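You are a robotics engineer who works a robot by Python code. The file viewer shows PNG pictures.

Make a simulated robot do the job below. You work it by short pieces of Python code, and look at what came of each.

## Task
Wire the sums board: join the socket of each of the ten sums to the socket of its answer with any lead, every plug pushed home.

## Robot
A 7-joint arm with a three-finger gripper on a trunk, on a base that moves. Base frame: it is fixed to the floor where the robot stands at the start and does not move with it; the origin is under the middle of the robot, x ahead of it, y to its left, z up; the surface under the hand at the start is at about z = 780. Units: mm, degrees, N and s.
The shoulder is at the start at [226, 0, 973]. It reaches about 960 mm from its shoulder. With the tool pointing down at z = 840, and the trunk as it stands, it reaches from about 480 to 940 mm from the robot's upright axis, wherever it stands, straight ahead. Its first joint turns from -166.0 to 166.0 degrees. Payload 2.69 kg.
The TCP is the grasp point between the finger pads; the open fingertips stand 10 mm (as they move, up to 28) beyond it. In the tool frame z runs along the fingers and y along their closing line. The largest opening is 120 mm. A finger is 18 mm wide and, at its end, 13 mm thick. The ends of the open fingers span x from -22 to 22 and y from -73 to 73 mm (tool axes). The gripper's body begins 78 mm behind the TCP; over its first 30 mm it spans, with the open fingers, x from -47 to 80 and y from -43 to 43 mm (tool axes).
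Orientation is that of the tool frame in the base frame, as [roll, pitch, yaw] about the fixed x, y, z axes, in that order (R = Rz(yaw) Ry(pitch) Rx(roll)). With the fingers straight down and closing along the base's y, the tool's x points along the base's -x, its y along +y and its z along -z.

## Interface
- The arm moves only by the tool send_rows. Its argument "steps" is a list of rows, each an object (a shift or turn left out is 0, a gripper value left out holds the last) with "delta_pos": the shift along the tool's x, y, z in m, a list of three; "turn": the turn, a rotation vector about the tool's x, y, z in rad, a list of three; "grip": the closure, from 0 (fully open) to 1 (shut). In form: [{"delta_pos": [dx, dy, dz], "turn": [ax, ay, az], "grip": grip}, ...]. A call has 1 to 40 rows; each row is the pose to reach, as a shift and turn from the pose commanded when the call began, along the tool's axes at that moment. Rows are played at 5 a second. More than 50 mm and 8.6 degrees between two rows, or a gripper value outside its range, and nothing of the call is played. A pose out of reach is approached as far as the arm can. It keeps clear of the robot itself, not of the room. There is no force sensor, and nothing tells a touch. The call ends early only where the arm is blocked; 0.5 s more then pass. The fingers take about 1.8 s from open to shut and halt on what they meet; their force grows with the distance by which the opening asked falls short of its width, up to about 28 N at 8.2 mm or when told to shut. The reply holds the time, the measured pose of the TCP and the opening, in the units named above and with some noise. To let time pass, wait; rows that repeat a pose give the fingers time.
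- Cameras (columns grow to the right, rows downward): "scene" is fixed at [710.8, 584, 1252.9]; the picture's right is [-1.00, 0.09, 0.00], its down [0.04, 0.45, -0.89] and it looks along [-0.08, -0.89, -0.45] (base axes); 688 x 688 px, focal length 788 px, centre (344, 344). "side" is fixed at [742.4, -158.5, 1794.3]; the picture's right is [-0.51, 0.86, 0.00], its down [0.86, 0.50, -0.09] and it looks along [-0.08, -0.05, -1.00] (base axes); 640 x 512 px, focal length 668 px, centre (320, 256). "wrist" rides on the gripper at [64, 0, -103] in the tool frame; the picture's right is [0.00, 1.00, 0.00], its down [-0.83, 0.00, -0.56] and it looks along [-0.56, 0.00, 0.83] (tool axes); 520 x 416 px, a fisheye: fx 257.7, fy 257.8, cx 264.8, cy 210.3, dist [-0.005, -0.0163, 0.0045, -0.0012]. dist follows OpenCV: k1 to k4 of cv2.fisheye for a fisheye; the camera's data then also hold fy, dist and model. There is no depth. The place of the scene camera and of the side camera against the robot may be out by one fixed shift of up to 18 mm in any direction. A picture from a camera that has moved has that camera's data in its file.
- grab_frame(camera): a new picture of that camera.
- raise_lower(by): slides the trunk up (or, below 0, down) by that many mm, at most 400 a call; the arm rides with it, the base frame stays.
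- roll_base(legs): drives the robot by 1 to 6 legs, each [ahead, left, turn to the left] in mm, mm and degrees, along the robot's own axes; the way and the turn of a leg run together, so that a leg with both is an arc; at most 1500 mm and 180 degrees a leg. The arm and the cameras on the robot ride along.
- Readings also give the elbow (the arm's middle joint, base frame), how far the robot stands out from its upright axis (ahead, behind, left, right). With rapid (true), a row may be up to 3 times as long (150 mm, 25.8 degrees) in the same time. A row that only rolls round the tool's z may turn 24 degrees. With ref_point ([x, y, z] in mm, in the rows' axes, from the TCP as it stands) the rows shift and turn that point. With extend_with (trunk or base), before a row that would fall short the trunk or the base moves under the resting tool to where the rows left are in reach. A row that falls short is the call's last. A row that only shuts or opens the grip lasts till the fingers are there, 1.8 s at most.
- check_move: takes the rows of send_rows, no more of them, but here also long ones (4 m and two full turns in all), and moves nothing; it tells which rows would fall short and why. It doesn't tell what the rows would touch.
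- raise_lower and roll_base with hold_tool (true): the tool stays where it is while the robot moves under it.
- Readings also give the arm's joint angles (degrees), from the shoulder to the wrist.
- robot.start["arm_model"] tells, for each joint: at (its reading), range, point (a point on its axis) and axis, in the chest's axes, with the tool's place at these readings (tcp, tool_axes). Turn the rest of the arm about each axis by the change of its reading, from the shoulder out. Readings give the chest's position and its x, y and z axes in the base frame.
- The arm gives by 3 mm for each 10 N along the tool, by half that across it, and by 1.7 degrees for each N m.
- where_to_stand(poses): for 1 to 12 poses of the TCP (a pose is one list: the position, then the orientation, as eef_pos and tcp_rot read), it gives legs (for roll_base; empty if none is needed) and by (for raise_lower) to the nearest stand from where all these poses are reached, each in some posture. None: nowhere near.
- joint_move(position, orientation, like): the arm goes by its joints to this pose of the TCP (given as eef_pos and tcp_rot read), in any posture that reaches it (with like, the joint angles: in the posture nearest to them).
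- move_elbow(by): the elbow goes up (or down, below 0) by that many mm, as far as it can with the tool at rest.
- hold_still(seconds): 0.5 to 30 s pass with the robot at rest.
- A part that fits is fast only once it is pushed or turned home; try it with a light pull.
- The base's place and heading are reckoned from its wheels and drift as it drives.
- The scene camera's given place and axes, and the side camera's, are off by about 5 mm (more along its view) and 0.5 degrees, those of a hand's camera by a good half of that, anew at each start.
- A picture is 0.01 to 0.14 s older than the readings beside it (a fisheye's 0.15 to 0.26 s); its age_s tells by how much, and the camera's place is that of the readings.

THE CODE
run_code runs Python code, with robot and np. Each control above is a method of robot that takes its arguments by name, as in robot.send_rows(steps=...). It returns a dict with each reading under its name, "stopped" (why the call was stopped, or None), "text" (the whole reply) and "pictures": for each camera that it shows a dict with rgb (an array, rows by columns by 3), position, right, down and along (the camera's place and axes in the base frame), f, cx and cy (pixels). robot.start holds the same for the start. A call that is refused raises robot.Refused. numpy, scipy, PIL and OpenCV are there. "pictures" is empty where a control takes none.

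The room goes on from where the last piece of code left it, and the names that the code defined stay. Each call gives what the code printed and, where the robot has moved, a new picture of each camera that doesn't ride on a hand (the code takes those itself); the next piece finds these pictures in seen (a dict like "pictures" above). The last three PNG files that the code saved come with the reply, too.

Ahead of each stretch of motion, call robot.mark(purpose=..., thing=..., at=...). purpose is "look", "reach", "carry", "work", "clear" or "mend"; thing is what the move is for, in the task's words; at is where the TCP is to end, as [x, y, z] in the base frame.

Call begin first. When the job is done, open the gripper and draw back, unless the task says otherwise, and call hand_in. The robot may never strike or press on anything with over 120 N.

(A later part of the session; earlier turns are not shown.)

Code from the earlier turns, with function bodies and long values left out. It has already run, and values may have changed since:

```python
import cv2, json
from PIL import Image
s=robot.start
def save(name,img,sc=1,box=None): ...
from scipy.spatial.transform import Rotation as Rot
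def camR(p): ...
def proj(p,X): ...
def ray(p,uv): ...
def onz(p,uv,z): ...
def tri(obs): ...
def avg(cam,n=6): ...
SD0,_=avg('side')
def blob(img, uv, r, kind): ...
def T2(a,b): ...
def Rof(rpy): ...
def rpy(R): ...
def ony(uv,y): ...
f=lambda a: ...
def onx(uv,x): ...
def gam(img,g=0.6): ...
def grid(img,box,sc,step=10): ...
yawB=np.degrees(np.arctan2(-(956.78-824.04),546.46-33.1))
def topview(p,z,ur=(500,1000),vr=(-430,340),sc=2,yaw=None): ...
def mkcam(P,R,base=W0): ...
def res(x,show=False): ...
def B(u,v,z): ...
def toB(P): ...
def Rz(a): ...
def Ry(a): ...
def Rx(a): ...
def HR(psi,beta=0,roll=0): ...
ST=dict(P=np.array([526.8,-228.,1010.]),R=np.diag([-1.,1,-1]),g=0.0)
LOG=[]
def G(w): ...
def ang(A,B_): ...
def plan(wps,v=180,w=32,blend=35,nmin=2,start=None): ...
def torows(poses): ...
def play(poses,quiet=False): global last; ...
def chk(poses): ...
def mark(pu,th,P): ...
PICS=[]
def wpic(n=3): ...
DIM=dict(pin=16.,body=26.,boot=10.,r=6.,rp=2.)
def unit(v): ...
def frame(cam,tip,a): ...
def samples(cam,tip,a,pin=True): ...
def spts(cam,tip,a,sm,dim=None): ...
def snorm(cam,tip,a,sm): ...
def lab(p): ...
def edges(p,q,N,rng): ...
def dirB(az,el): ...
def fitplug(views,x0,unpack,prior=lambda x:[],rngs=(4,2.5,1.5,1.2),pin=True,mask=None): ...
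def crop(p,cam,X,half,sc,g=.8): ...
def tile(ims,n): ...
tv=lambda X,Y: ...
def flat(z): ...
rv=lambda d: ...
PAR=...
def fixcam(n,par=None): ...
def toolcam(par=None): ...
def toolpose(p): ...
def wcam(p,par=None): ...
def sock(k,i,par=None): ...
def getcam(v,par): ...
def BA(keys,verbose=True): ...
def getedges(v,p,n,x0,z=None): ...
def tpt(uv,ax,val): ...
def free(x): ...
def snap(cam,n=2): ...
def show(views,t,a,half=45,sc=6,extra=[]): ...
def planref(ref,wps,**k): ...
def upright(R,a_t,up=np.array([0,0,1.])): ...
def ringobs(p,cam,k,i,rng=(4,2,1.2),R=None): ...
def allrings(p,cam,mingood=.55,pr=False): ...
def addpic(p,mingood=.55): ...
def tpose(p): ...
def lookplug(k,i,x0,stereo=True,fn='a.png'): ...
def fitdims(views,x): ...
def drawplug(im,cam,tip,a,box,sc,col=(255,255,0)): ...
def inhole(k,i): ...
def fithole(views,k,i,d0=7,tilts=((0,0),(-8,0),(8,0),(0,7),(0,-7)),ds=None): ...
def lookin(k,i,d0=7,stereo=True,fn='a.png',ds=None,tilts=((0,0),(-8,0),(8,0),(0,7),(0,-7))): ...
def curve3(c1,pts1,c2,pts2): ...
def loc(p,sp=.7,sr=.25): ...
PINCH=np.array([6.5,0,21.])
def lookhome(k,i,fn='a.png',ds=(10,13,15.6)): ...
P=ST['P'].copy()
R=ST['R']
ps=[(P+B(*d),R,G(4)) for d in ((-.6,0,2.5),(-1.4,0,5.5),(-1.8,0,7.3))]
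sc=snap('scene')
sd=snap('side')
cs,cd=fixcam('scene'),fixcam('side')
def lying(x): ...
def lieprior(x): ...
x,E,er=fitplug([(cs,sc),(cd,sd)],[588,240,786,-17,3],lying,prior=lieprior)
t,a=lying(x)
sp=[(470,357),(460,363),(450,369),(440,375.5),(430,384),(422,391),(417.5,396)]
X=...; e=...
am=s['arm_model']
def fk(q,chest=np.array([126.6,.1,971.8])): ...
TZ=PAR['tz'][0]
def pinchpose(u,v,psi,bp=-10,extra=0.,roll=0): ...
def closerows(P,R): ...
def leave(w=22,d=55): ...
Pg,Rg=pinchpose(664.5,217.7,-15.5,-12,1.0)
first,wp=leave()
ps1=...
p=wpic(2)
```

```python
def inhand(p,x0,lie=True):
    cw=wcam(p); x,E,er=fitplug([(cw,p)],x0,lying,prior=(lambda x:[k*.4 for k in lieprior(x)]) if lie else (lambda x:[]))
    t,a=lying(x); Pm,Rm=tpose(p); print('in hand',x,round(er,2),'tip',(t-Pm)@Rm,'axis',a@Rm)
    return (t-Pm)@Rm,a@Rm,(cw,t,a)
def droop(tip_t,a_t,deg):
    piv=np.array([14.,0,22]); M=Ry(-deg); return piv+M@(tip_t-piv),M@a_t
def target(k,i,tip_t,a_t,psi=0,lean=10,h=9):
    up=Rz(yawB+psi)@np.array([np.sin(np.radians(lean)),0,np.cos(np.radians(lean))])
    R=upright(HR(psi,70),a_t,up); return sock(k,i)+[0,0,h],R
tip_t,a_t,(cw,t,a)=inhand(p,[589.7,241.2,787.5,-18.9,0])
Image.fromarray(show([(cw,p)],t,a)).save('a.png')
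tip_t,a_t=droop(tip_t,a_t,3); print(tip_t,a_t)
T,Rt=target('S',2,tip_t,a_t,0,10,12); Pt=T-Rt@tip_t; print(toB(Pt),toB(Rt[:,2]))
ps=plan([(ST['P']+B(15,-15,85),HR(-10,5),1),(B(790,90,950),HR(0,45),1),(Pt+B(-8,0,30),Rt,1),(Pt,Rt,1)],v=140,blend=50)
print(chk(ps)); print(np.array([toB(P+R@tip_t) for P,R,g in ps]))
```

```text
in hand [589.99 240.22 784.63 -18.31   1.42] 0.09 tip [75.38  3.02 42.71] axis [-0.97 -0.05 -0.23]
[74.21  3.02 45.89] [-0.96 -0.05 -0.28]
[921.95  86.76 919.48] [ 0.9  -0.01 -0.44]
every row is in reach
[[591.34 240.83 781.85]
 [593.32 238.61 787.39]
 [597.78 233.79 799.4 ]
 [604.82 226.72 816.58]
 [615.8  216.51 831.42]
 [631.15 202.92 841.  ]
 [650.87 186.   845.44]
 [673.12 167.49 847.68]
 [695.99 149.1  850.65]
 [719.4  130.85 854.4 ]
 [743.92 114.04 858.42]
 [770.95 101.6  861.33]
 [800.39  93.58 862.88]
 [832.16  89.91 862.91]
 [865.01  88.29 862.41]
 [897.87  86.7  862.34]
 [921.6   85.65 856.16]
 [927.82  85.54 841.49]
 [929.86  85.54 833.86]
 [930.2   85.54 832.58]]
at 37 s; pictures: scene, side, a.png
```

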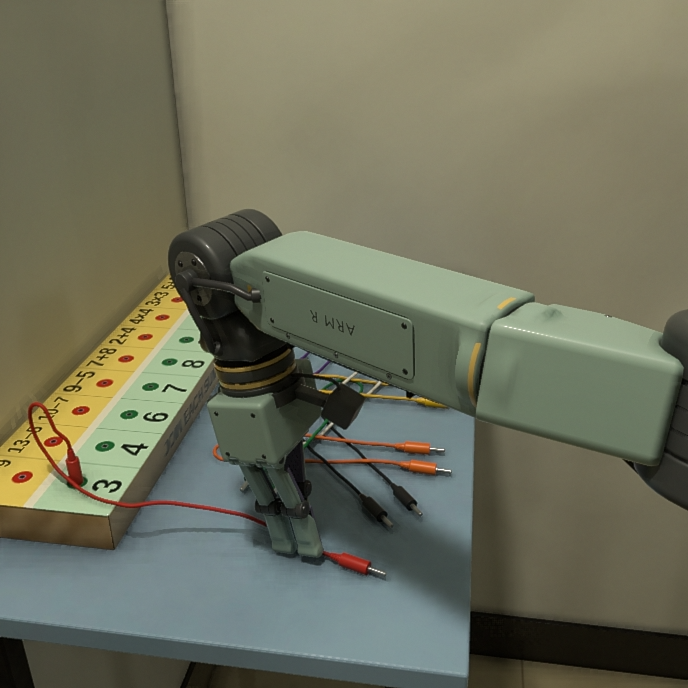

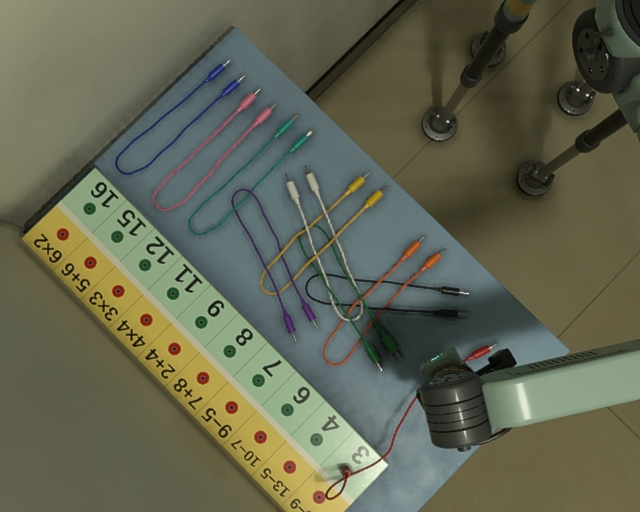

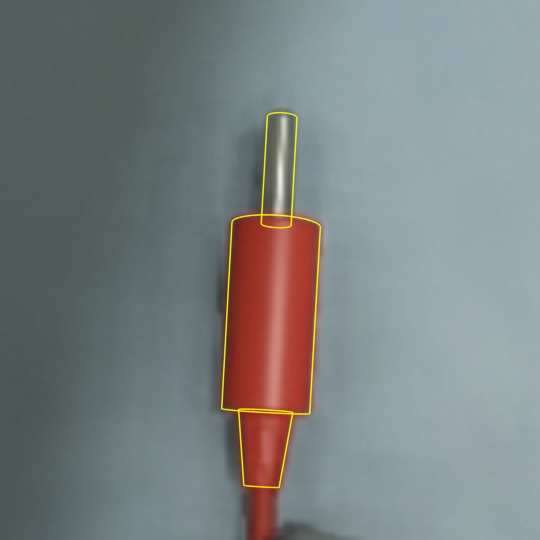

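```python
mark('carry','red lead, second plug, to the socket of 10-7',Pt)
play(ps)
def tiltsof(a): a=toB(a); return np.degrees(np.arctan2(a[0],a[2])),np.degrees(np.arctan2(a[1],a[2]))
def score(E,t,a):
    return [round(float((w*np.exp(-.5*(((proj(cam,spts(cam,t,a,sm))-e)*N).sum(1)/.4)**2)).sum()),1) for cam,sm,e,N,w in E]
def lookhang(k,i,tip_t,a_t,fn='a.png',dz=(0,-5,5,10,-10),use=('scene',)):
    p=wpic(3); addpic(p); loc(p); cw=wcam(p); Pm,Rm=tpose(p); H=toB(sock(k,i)); best=None
    piv=np.array([14.,0,22])
    for d in dz:
      for dy in (0,-4,4):
        M=Rz(dy)@Ry(-d); t0=Pm+Rm@(piv+M@(tip_t-piv)); a0=Rm@M@a_t
        x,E,er=fitplug([(cw,p)],[*toB(t0),*tiltsof(a0)],free); sc_=score(E,*free(x))[0]
        if best is None or sc_>best[0]: best=(sc_,x)
      if best[0]>36: break
    x=best[1]; print('wrist only',x[:3]-H,x[3:],best[0])
    oth=[(fixcam(n),snap(n,3)) for n in use]; views=[(cw,p)]+oth
    xs=x
    if oth:
        best=None; t,a=free(x); rd=unit(t+25*a-cw['position'])
        for dr in (0,-2,2):
            x2,E,er=fitplug(views,[*toB(t+dr*rd),*x[3:]],free,rngs=(1.5,1.2,1.2)); sc_=score(E,*free(x2))
            if best is None or sum(sc_)>sum(best[0]): best=(sc_,x2)
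        xs=best[1]; print('stereo    ',xs[:3]-H,xs[3:],best[0])
    t,a=free(xs); print('in tool',(t-Pm)@Rm,a@Rm,'hand-cmd',toB(Pm-ST['P']))
    ims=show(views,t,a,half=40,sc=7,extra=[sock(k,i)])
    raw=tile([crop(q,c,t+22*a,int(40*(1.5 if c.get('model') else 1)),7/(1.5 if c.get('model') else 1))[0] for c,q in views],len(views))
    Image.fromarray(np.vstack([ims,raw])).save(fn)
    return dict(p=p,t=t,a=a,tip_t=(t-Pm)@Rm,a_t=a@Rm,tw=free(x)[0],aw=free(x)[1],views=views)
m=lookhang('S',2,tip_t,a_t)
save('b.png',gam(m['p']['rgb'],.8),2)
```

```text
t 41.7 n 20 cmdB [921.95  86.76 919.48] errB [1.27 0.22 0.02] rot [-0.17  0.02 -0.16] w 2.4 q [-42.  94.  86. 105. 140.  54. 112.] chest z 975.9
loc 6 [-0.32  0.82 -0.87 -0.01  0.12 -0.04] 0.05
wrist only [ 6.5  -5.44  9.9 ] [6.92 5.27] 37.6
stereo     [ 8.77 -5.39  9.42] [3.44 5.17] [37.8, 25.7]
in tool [71.94 -2.54 54.48] [-0.92  0.04 -0.39] hand-cmd [ 0.21  0.55 -1.07]
at 42 s; pictures: scene, side, a.png, b.png
```

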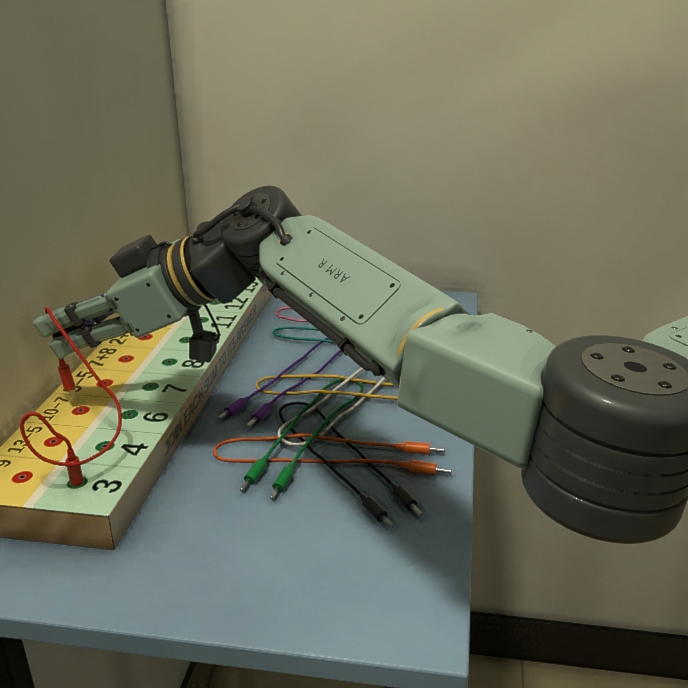

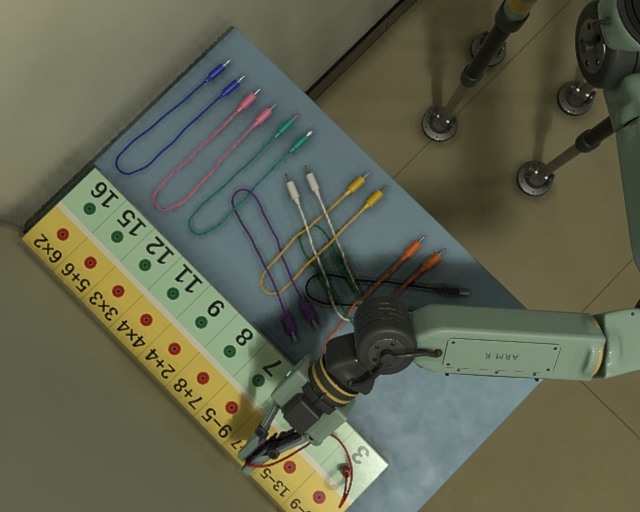

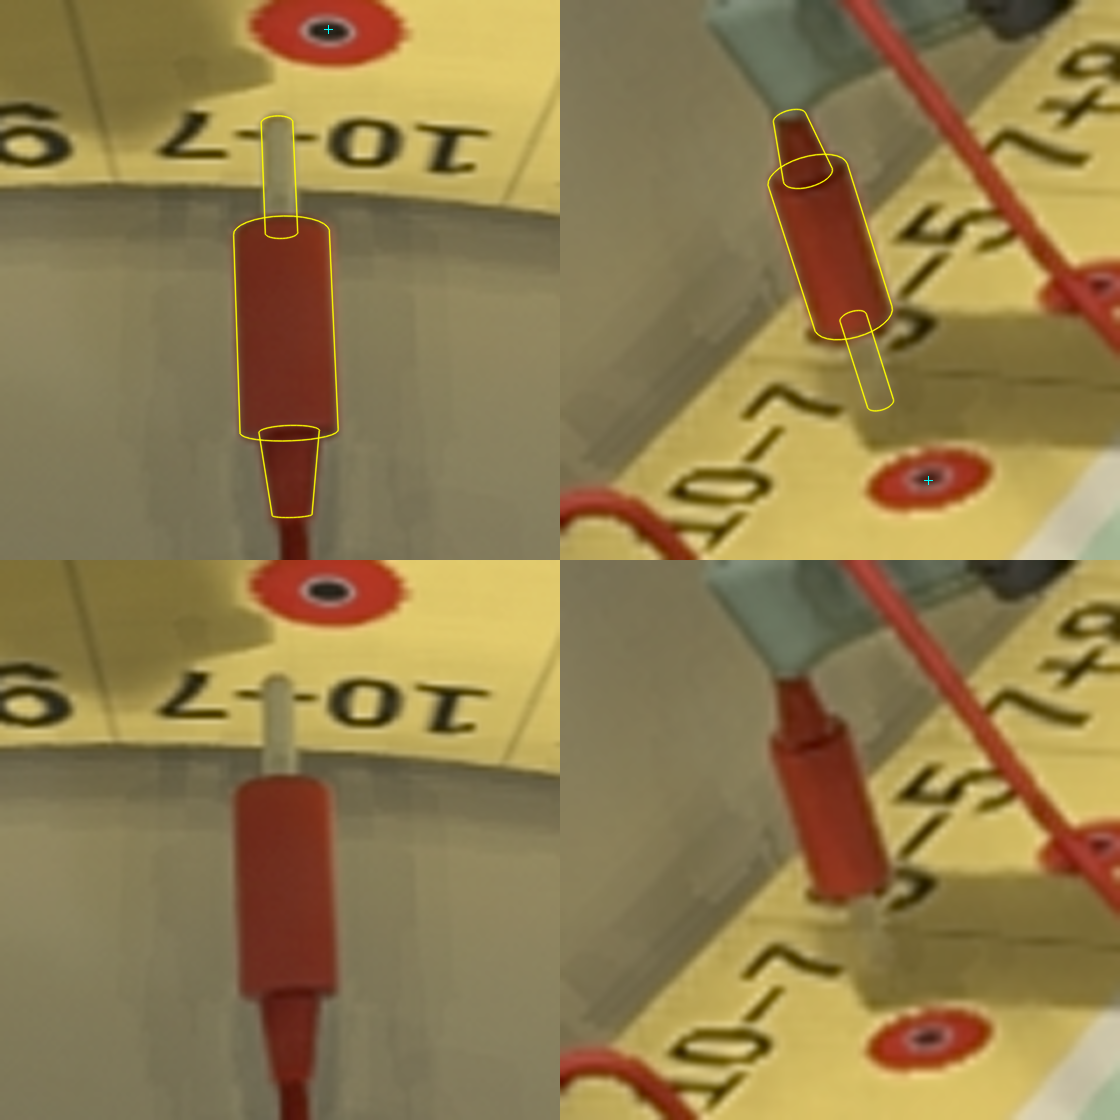

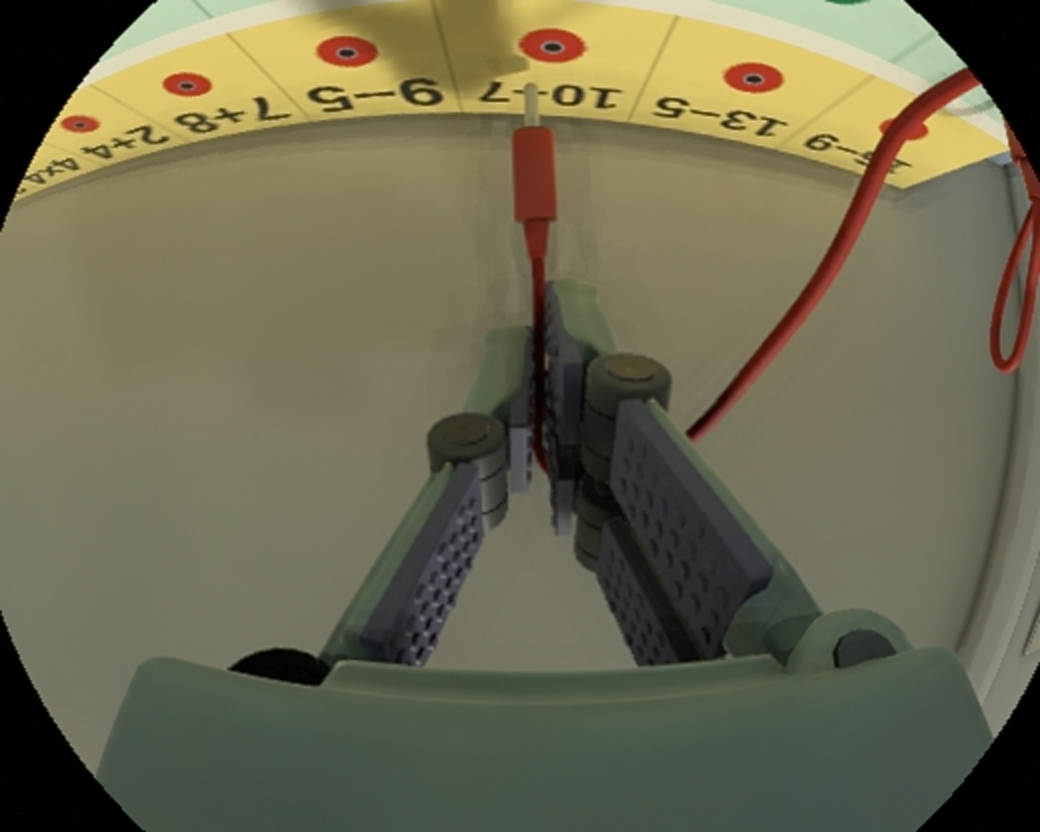

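```python
def mouth(k,i,m,name,h=1.5):
    d=sock(k,i)+[0,0,h]-m['t']; Pt=ST['P']+d
    mark('carry',name,Pt)
    play(plan([(ST['P']+d*[.85,.85,.4],None,1),(Pt,None,1)],v=35))
    return lookhang(k,i,m['tip_t'],m['a_t'])
m=mouth('S',2,m,'red lead, second plug, to the socket of 10-7')
```

```text
t 43.0 n 5 cmdB [913.18  92.15 911.56] errB [-0.56  0.67 -0.36] rot [-0.27  0.11 -0.24] w 2.4 q [-44.  93.  86. 107. 140.  55. 112.] chest z 970.1
loc 6 [-0.21  0.51 -0.68 -0.07 -0.07  0.01] 0.11
wrist only [-1.4  -0.73  2.24] [4.34 5.69] 40.3
stereo     [-0.33 -0.74  1.97] [3.04 5.7 ] [38.7, 31.0]
in tool [71.7  -3.19 54.77] [-0.92  0.04 -0.39] hand-cmd [-0.77  0.51 -0.79]
at 43 s; pictures: scene, side, a.png
```

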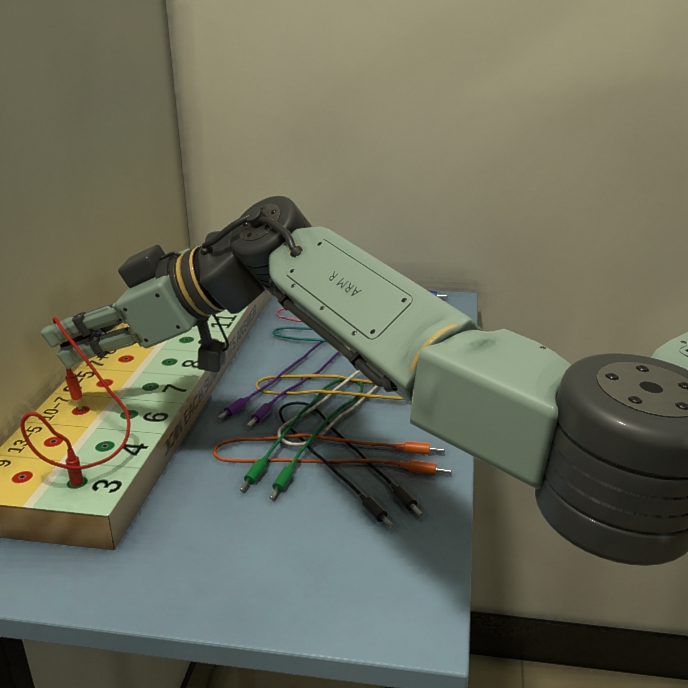

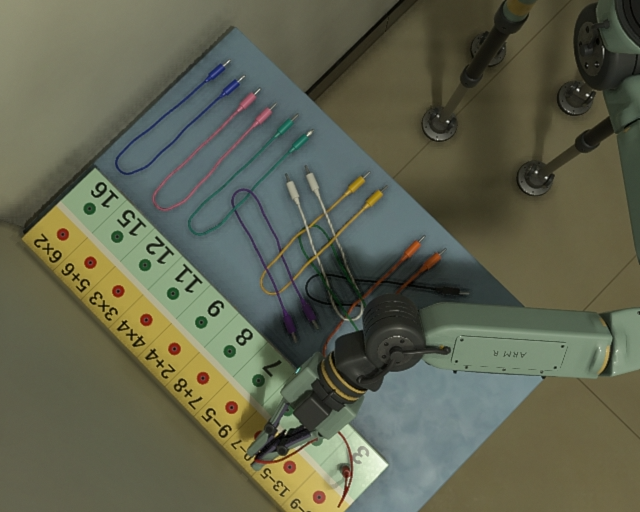

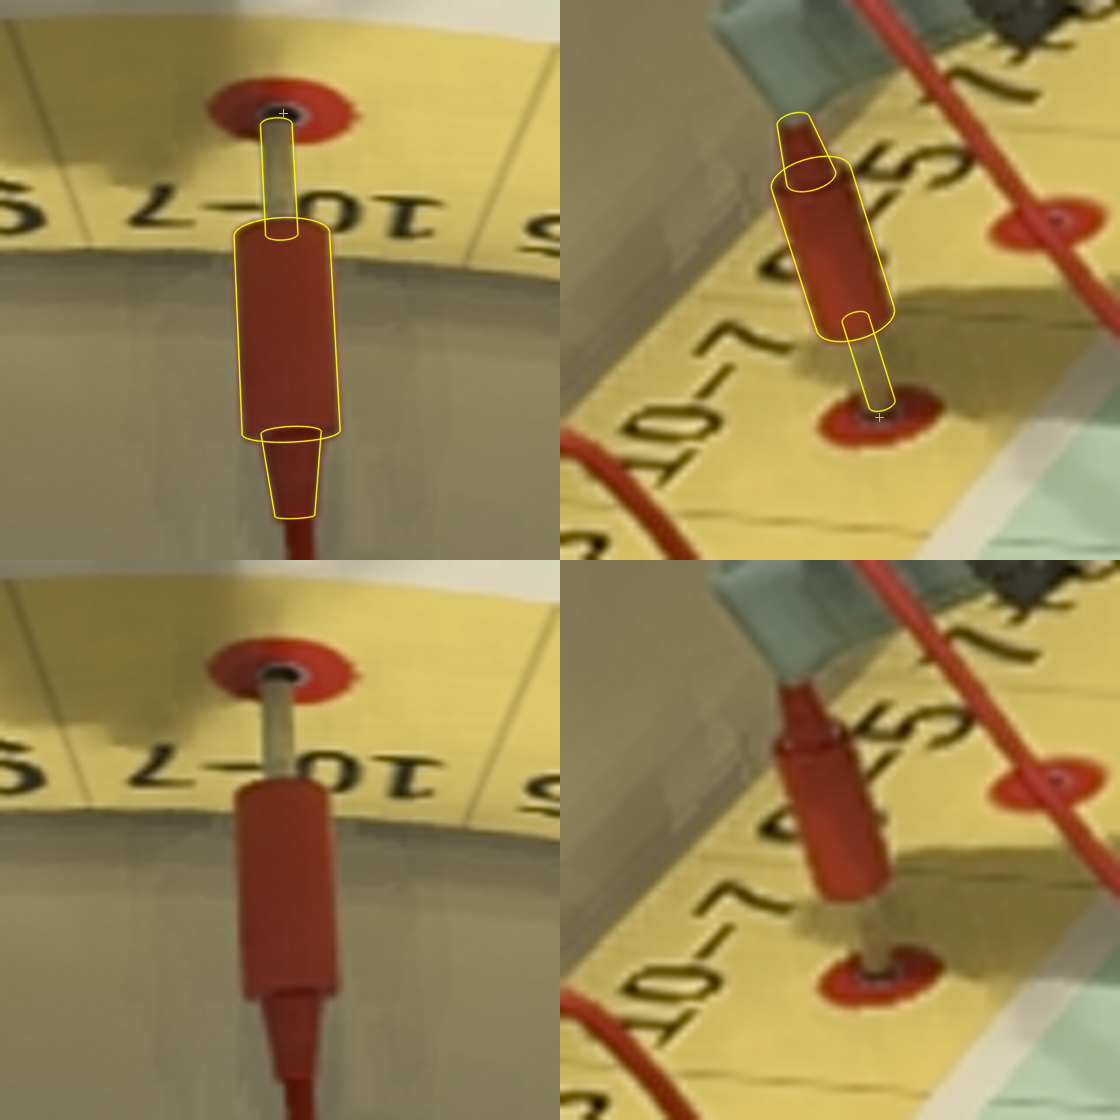

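```python
def enter(k,i,m,name,depth=5.4,right=.75):
    d=sock(k,i)-m['t']; P=ST['P'].copy(); lat=np.r_[d[:2],0]; h=-d[2]; sh=-np.r_[m['a'][:2],0]*46*right
    ps=[]
    if h>3.5:
        n=int(np.ceil((h-1.2)/5))+1
        for j in range(1,n): f=j/n; ps.append((P+lat*(1-(1-f)**2.2)-[0,0,(h-1.2)*(3*f*f-2*f**3)],ST['R'],1.))
    for z,f in ((min(1.2,h-.3),0),(0,0),(-1.5,.05),(-3,.3),(-4.5,.7),(-depth,1)):
        ps.append((P+lat+[0,0,z-h]+sh*f,ST['R'],1.))
    mark('carry',name,ps[-1][0]); play(ps)
def lookin(k,i,fn='a.png',use=('scene',),ds=(4.4,1.5)):
    p=wpic(3); addpic(p); loc(p); cw=wcam(p); views=[(cw,p)]+[(fixcam(n),snap(n,3)) for n in use]
    x,q_=fithole(views,k,i,ds=ds); print('in hole: depth,tilts,offset',x,round(q_,1))
    t,a=inhole(k,i)(x); Pm,Rm=tpose(p); print('tool tip',(t-Pm)@Rm,a@Rm,'hand-cmd',toB(Pm-ST['P']))
    ims=show(views,t,a,half=40,sc=7,extra=[sock(k,i)])
    raw=tile([crop(q,c,t+22*a,int(40*(1.5 if c.get('model') else 1)),7/(1.5 if c.get('model') else 1))[0] for c,q in views],len(views))
    Image.fromarray(np.vstack([ims,raw])).save(fn)
    return dict(p=p,t=t,a=a,x=x,views=views)
enter('S',2,m,'red lead, second plug, into the socket of 10-7')
m=lookin('S',2)
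```

```text
t 44.6 n 6 cmdB [911.69  89.47 904.19] errB [ 0.46 -0.8  -0.59] rot [-0.25 -0.09 -0.24] w 2.4 q [-43.  92.  86. 107. 142.  55. 111.] chest z 970.1
loc 8 [-0.23  1.54 -0.2  -0.04 -0.09  0.02] 0.14
in hole: depth,tilts,offset [ 3.45 -1.28 -2.01  0.07 -0.21] 61.1
tool tip [69.52 -0.05 55.41] [-0.88 -0.09 -0.46] hand-cmd [-0.46  0.57 -0.36]
at 45 s; pictures: scene, side, a.png
```

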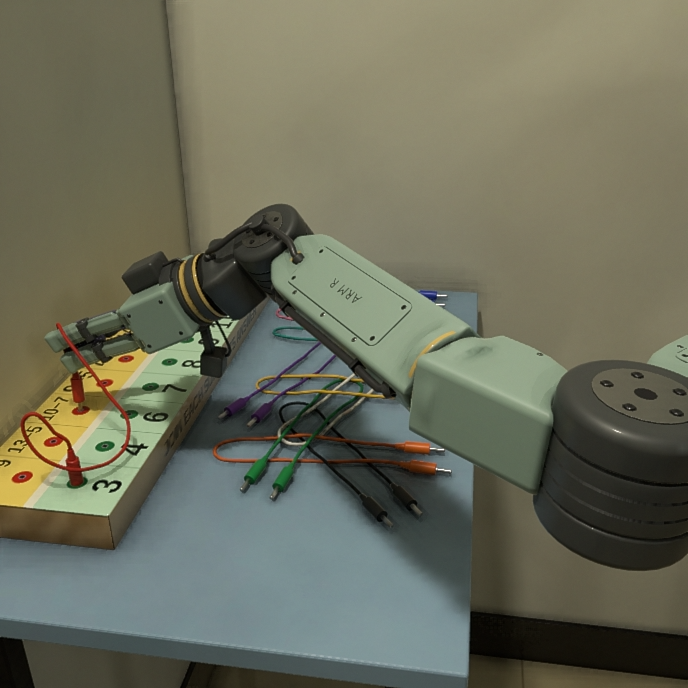

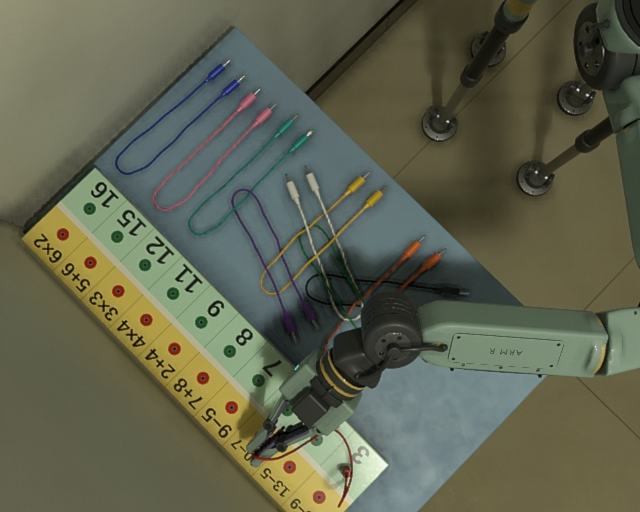

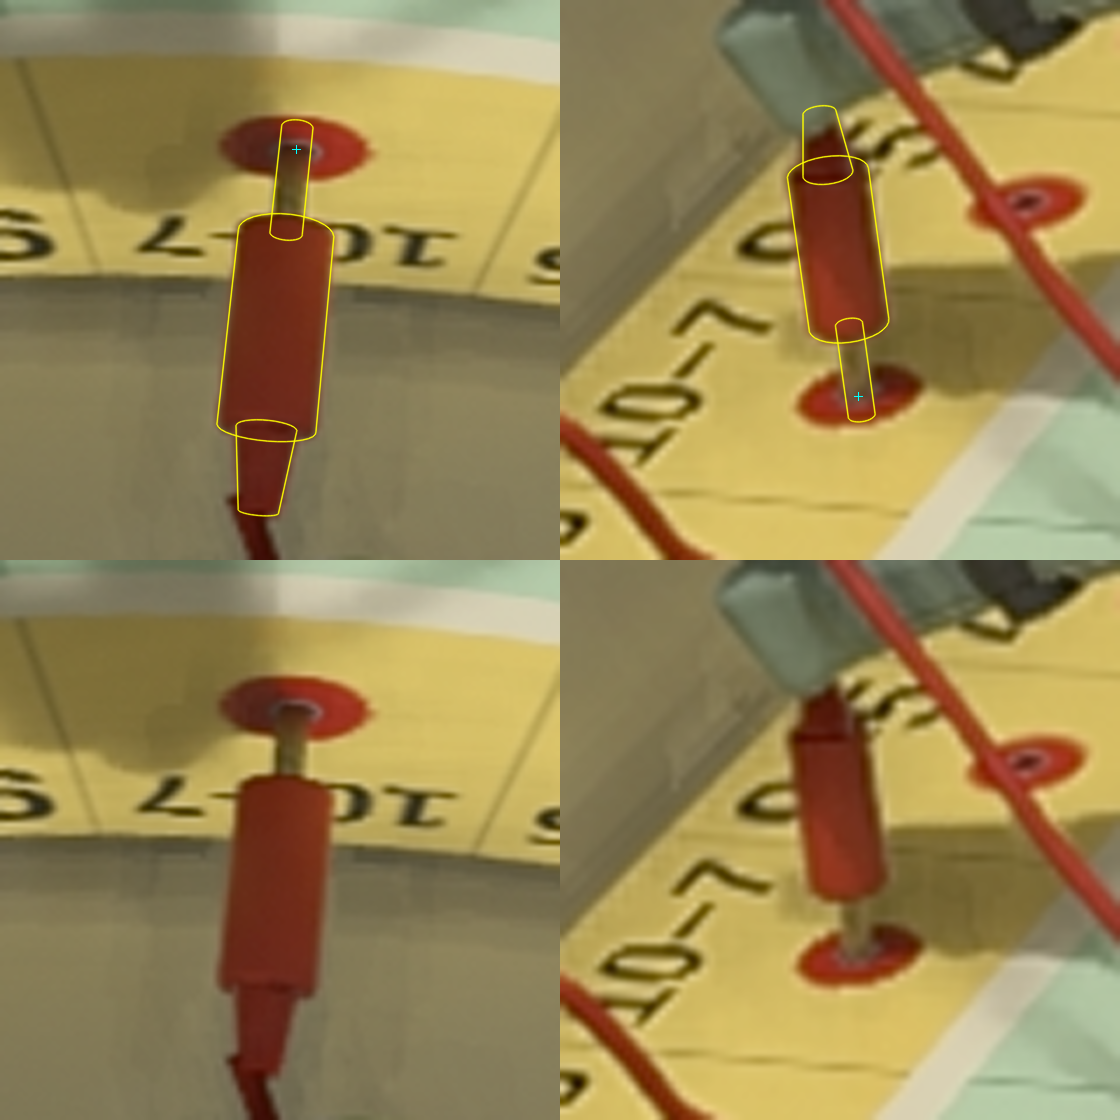

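```python
def regrip(k,i,m,name,beta=30,psi=0,w=22,hp=20.5,roll=0):
    Rg=HR(psi,beta,roll); gap=DIM['pin']-m['x'][0]
    ps=[(ST['P'],ST['R'],G(12))]
    mv=planref(PINCH,[(sock(k,i)+[0,0,gap+hp],Rg,G(w))],v=60,w=35)
    ps+=[(P,R,G(min(w,17+5*j))) for j,(P,R,g) in enumerate(mv)]
    mark('reach',name+': grip its body',ps[-1][0]); play(ps)
PINCH=np.array([6.5,0,19.])
regrip('S',2,m,'red lead, second plug')
m=lookin('S',2,ds=(3.5,))
save('b.png',gam(m['p']['rgb'],.8),2)
```

```text
t 47.1 n 10 cmdB [926.33  85.54 872.95] errB [-0.81 -0.65  0.25] rot [ 0.17  0.1  -0.  ] w 22.0 q [-28. 101.  87.  79.  98.  71. 141.] chest z 970.1
loc 12 [-0.76 -0.3  -0.81 -0.44 -0.41 -0.11] 0.1
in hole: depth,tilts,offset [3.19 2.55 2.53 0.66 0.11] 42.1
tool tip [23.08  1.48 50.  ] [-0.54  0.04 -0.84] hand-cmd [-1.05 -1.23 -0.74]
at 47 s; pictures: scene, side, a.png, b.png
```

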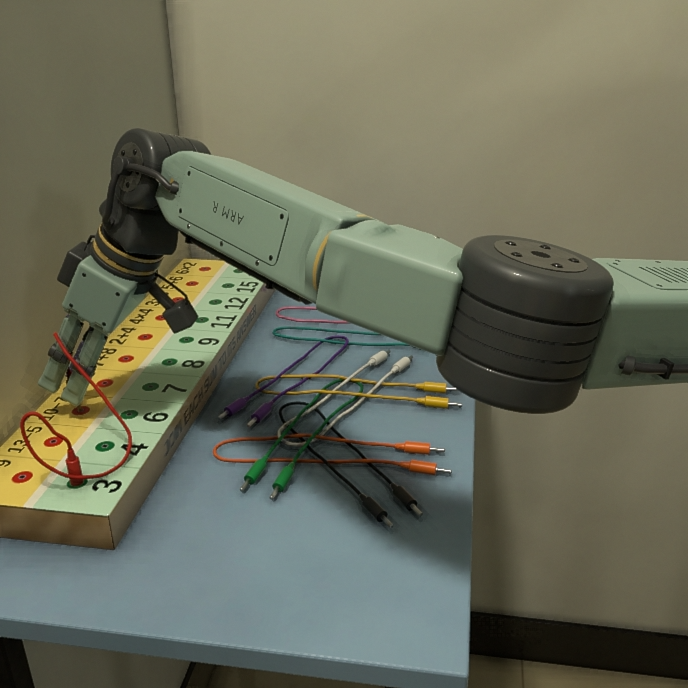

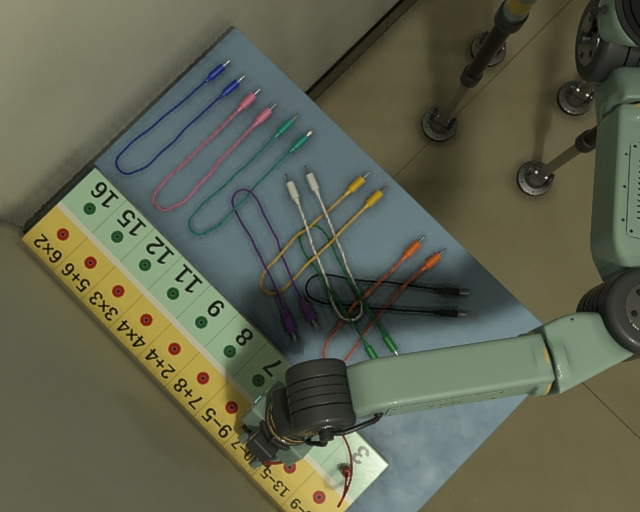

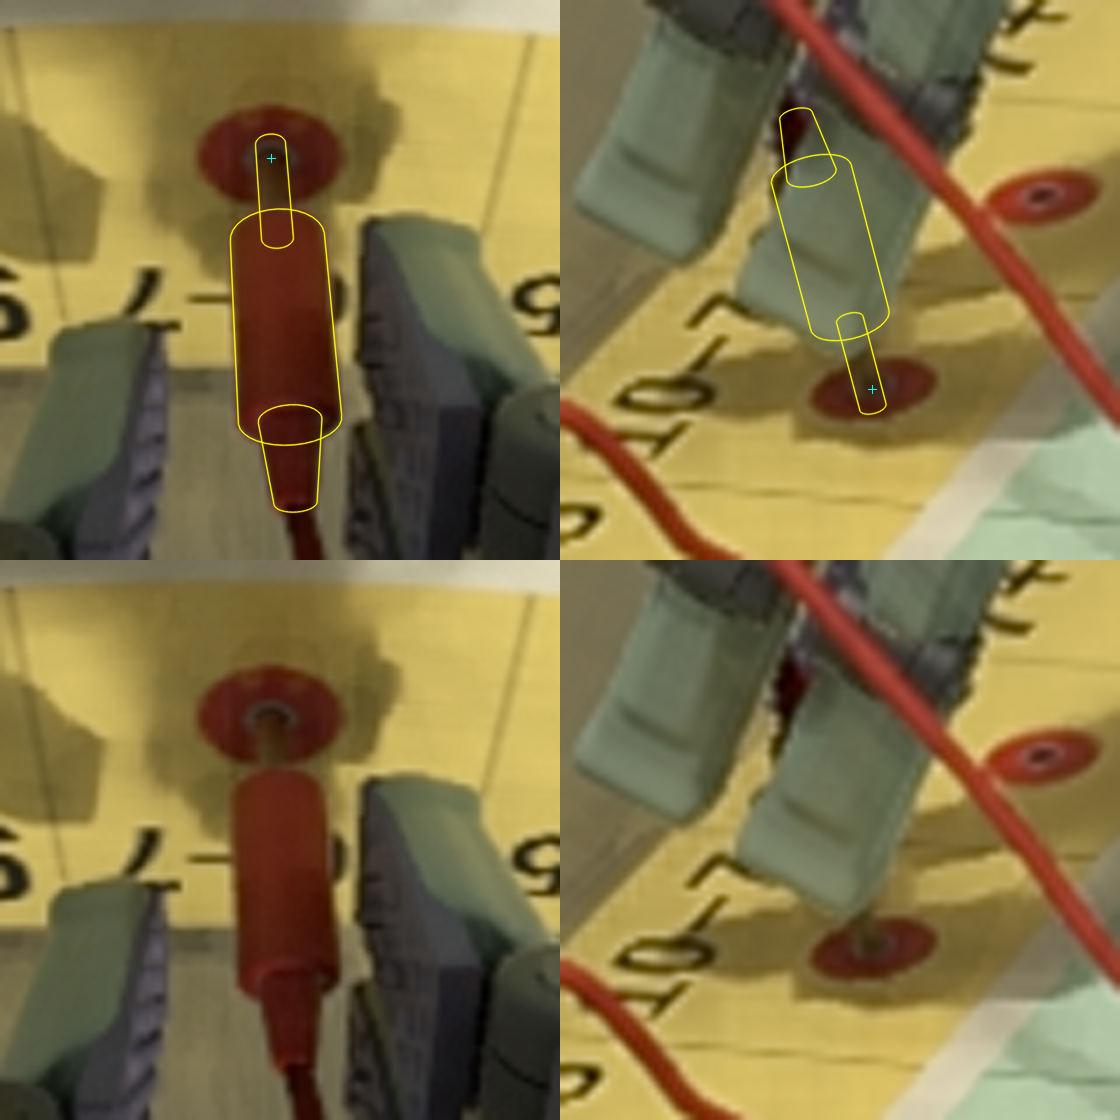

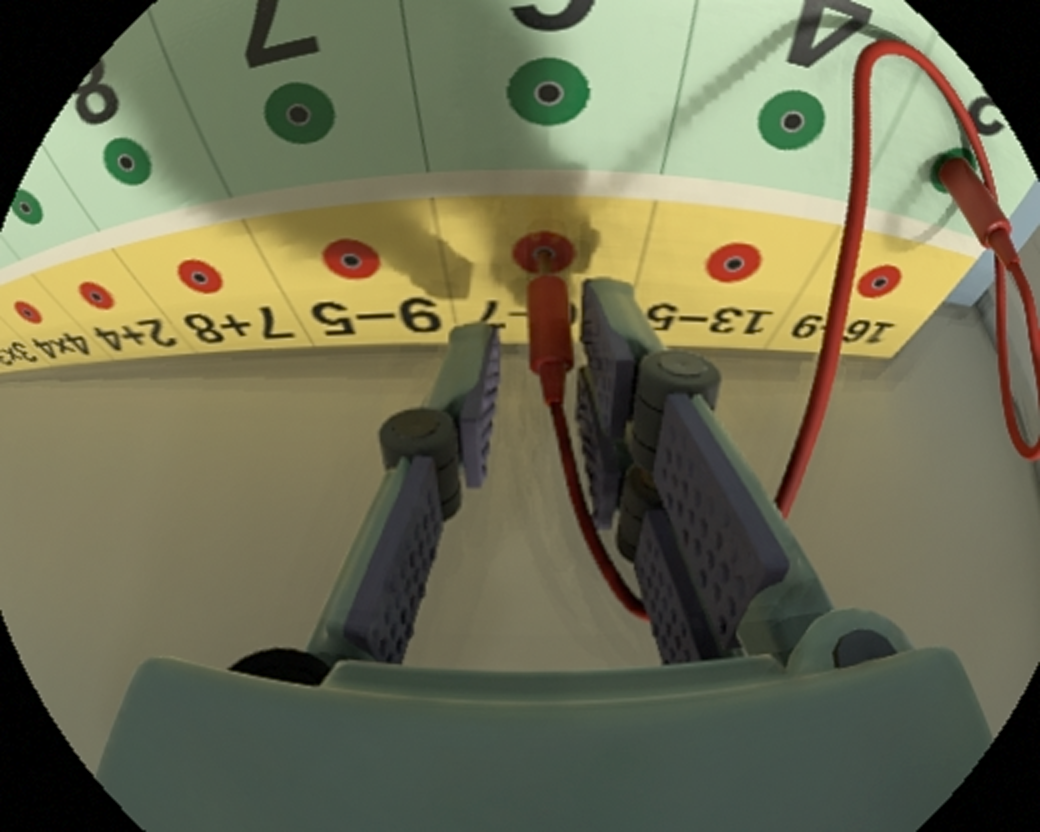

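```python
def cross(R):
    "sideways give of the hand per mm of upward give"
    z=R[:,2]; C=.15*np.eye(3)+.15*np.outer(z,z); c=C[:,2]/C[2,2]; return np.r_[c[:2],0]
def press(k,i,m,name,yfix=None,lean=None,over=5.):
    Hh=sock(k,i); Pm,Rm=tpose(m['p']); R=ST['R']; y=R[:,1]
    dy=((Hh-Pm)@Rm)[1] if yfix is None else yfix
    P=ST['P']+y*dy
    fw=unit(np.cross(y,[0,0,1.])); l=np.degrees(np.arcsin(m['a']@fw)) if lean is None else lean
    ax=np.cross([0,0,1.],fw); gap=DIM['pin']-m['x'][0]-.6
    ps=[(P,R,G(14)),(P,R,G(8)),(P,R,G(4))]
    tot=gap+over
    for f,fl in ((.06,.5),(.2,1),(.4,1),(.6,1),(.78,1),(.92,1),(1,1)):
        M=Rot.from_rotvec(ax*np.radians(-l*fl)).as_matrix(); d=tot*f; defl=max(min(d,1.5),d-gap)
        ps.append((Hh+M@(P-Hh)-[0,0,d]-cross(R)*defl,M@R,G(4)))
    print('dy',round(dy,2),'lean',round(l,1),'gap',round(gap,1))
    mark('work','press home '+name,ps[-1][0]); play(ps)
    return lookhome(k,i)
p,x=press('S',2,m,'the red plug in the socket of 10-7',yfix=1.0,lean=2)
```

```text
dy 1.0 lean 2 gap 11.8
t 50.1 n 10 cmdB [925.74  86.54 855.96] errB [-1.82  0.52  3.24] rot [-0.25 -0.2  -0.16] w 11.9 q [-30. 100.  88.  82. 101.  68. 139.] chest z 970.4
loc 9 [-1.14  0.08  3.48 -0.12 -0.16 -0.02] 0.08
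hand vs cmd [-2.35 -0.32  5.9 ] hole in tool [16.3  -0.47 38.53]
gap 1.09 [ 0.24 -0.1  -0.04  0.48] 12.1
at 50 s; pictures: scene, side, a.png
```

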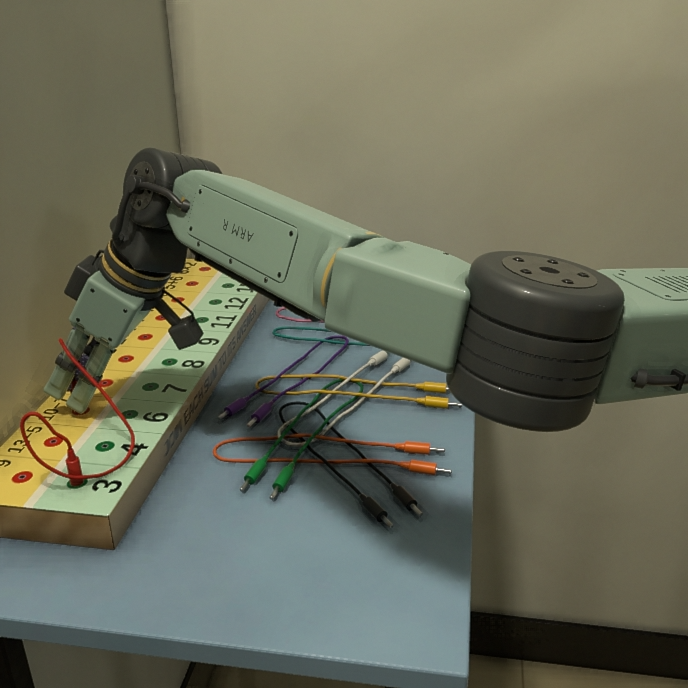

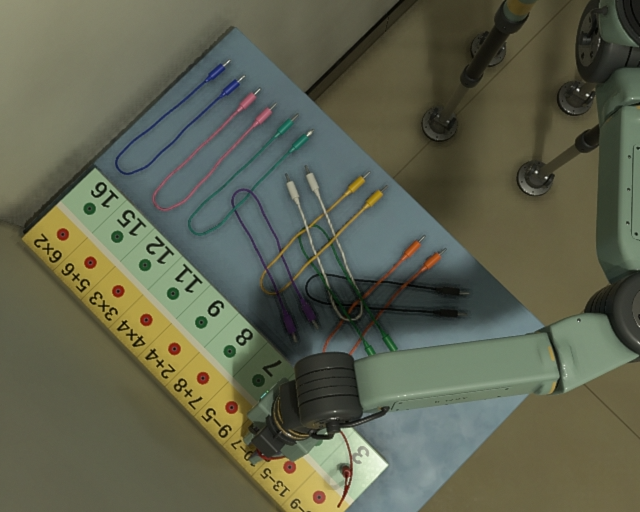

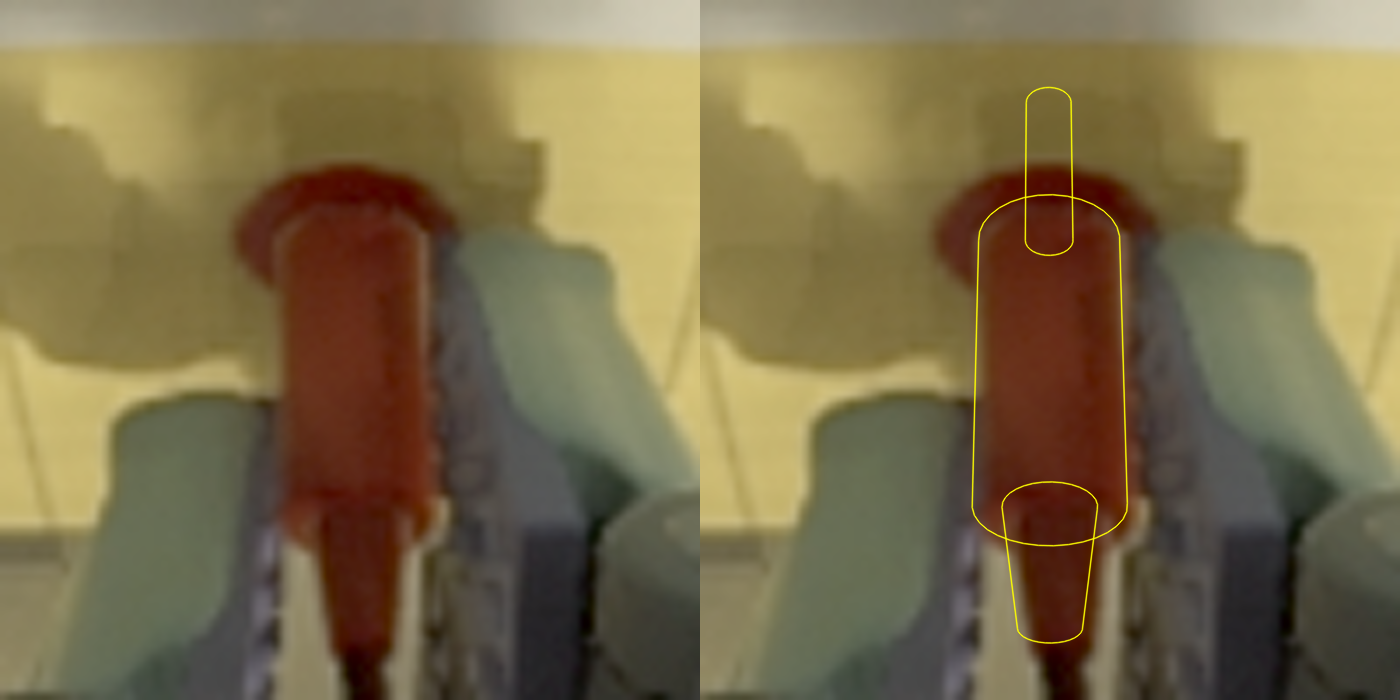

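```python
def pull(k,i,p,name,extra=True,up=.8):
    Pm,Rm=tpose(p); d=Pm-ST['P']; P=ST['P'].copy(); R=ST['R']; ps=[]
    n0=B(-.4,0,0)
    lat=np.r_[(d-n0)[:2],0]-cross(R)*d[2]
    if extra: ps+=[(P+lat-[0,0,.8]-cross(R)*.8,R,G(4)),(P+lat*.7-[0,0,1]-cross(R),R,G(4))]
    tgt=P+d-n0+[0,0,up]+cross(R)*up
    ps+=[(P+(tgt-P)*f,R,G(4)) for f in (.4,.85,1)]
    mark('work','light pull on '+name,tgt); play(ps)
    return lookhome(k,i)
p,x=pull('S',2,p,'the red plug in the socket of 10-7')
```

```text
t 51.2 n 5 cmdB [923.58  86.23 862.66] errB [ 0.41  0.55 -3.56] rot [-0.08 -0.    0.04] w 11.9 q [-30. 100.  88.  82. 101.  69. 138.] chest z 970.1
loc 10 [-0.38  0.29 -0.03 -0.03 -0.14  0.01] 0.07
hand vs cmd [-0.1  -0.34 -1.65] hole in tool [15.83 -0.3  37.81]
gap 0.33 [ 0.11 -0.56 -0.02  0.39] 10.9
at 51 s; pictures: scene, side, a.png
```

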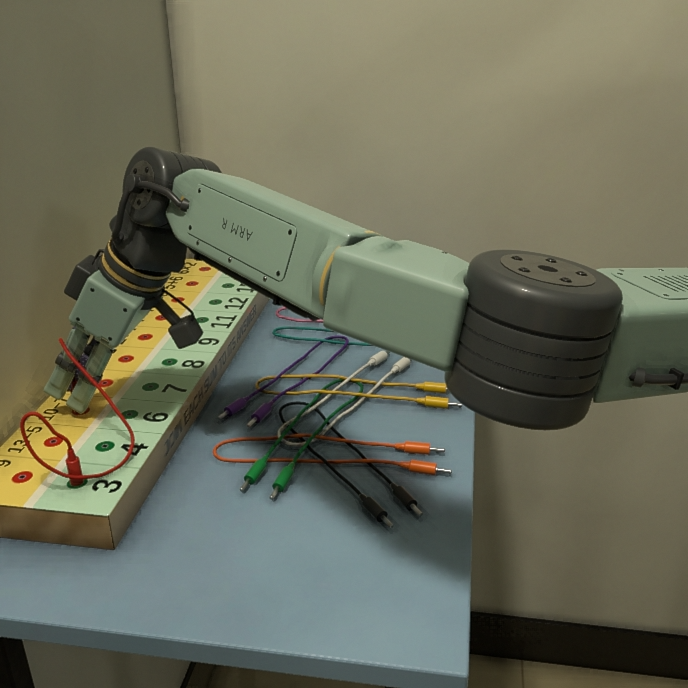

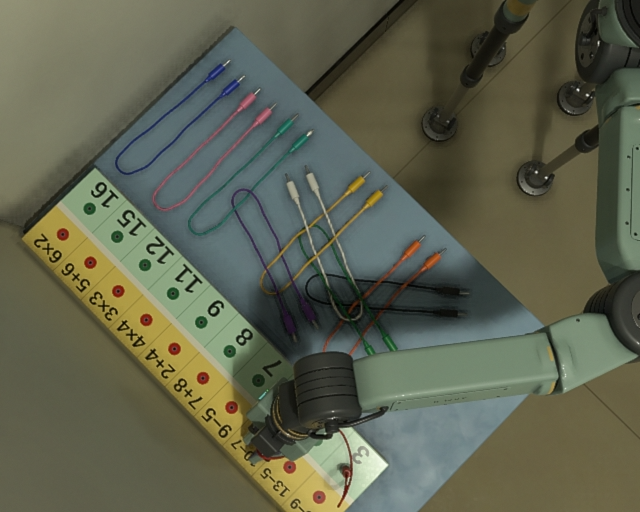

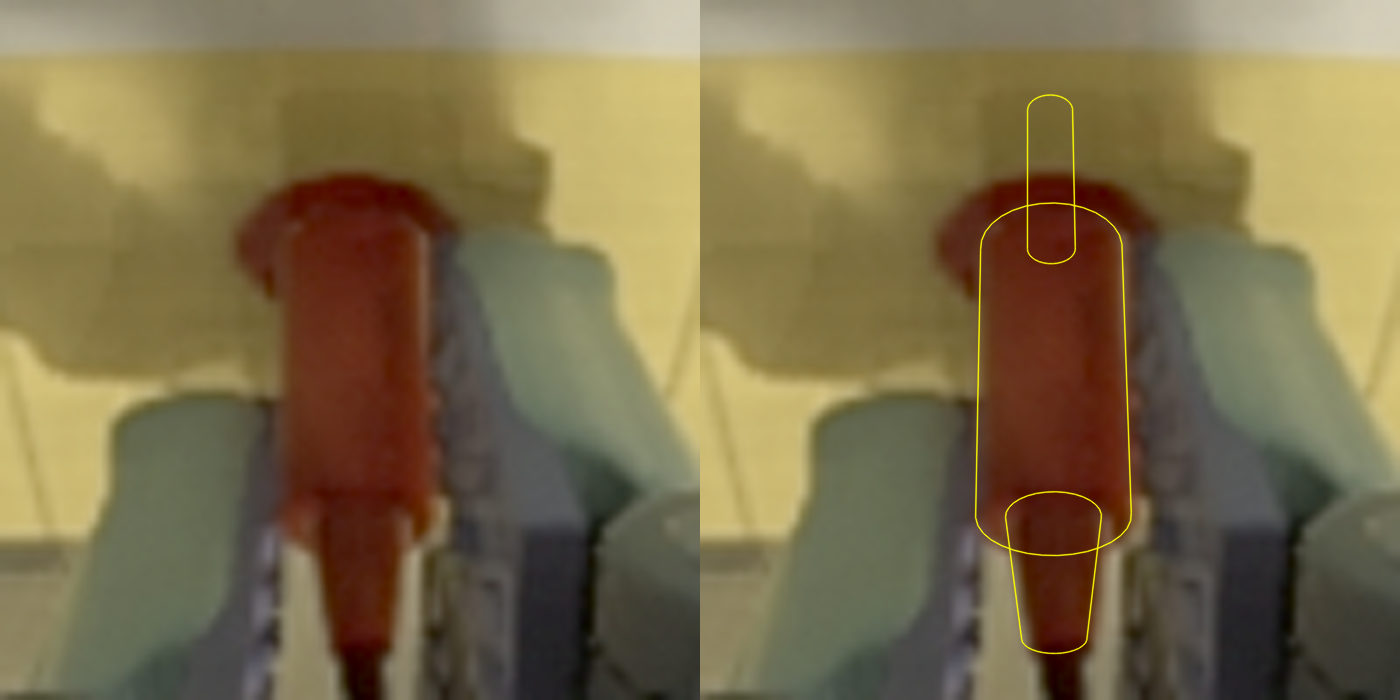

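```python
cs,cd=fixcam('scene'),fixcam('side')
# wall foot and corner
print('table corner',toB(tri([(cd,np.array((588,68))/2.5-.3),(cs,np.array((1434,158))/3+[-.3,239.7])])[0]))
print('board corner',toB(tri([(cd,np.array((56,595))/2.5-.3),(cs,np.array((552,57))/3+[-.3,239.7])])[0]))
# room corner: vertical line in the scene picture; the side wall's skirting in the side picture (floor z=0)
for uv in [(405,0),(360,45),(320,88)]: print('skirting',toB(onz(cd,uv,0)[0]),toB(onz(cd,uv,80)[0]))
for uv in [(188,250),(180,150),(170,50)]:
    d=toB(ray(cs,uv)[0]); o=toB(cs['position'])
    print([ (o+d*(v_-o[1])/d[1]).round(0).tolist() for v_ in (-390,-400,-410)])
def pinchat(n,dist=25,x=None):
    x=PAR[n] if x is None else x; c=B(x[0],x[1],0)+dirB(x[2],0)*(51+dist); return toB(c)[:2],x[2]
c,psi=pinchat('blue_a'); print(c,psi,PAR['blue_b'])
Pg,Rg=pinchpose(*c,psi,-7,.4)
first,wp=leave(22,85)
ps1=first+plan([wp,(B(800,0,975),HR(0,18),G(22)),(Pg+B(20,25,100),HR(psi,-3),G(20)),(Pg+[0,0,2],Rg,G(13))],v=190,blend=60,start=dict(P=ST['P'],R=ST['R'],g=G(22)))
print(len(ps1),chk(ps1))
im=topview(dict(cd,rgb=SD0['rgb']),785,(530,700),(-400,-220),5)
q=((-220-c[1])*5,(700-c[0])*5); cv2.circle(im,(int(q[0]),int(q[1])),6,(255,255,0),1); Image.fromarray(im).save('a.png')
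```

```text
table corner [ 522.83 -388.56  780.06]
board corner [ 976.67 -363.44  820.01]
skirting [ -39.44 -425.18    0.  ] [  -4.2  -405.24   80.  ]
skirting [ 141.45 -422.65    0.  ] [ 168.6  -402.82   80.  ]
skirting [ 306.33 -414.43    0.  ] [ 326.12 -394.97   80.  ]
[[979.0, -390.0, 825.0], [983.0, -400.0, 821.0], [987.0, -410.0, 817.0]]
[[976.0, -390.0, 983.0], [979.0, -400.0, 981.0], [983.0, -410.0, 978.0]]
[[975.0, -390.0, 1124.0], [979.0, -400.0, 1123.0], [983.0, -410.0, 1122.0]]
[ 644.82 -323.75] -3.078804698131646 [ 567.27 -353.31   -3.36]
22 every row is in reach
at 51 s; pictures: scene, side, a.png
```

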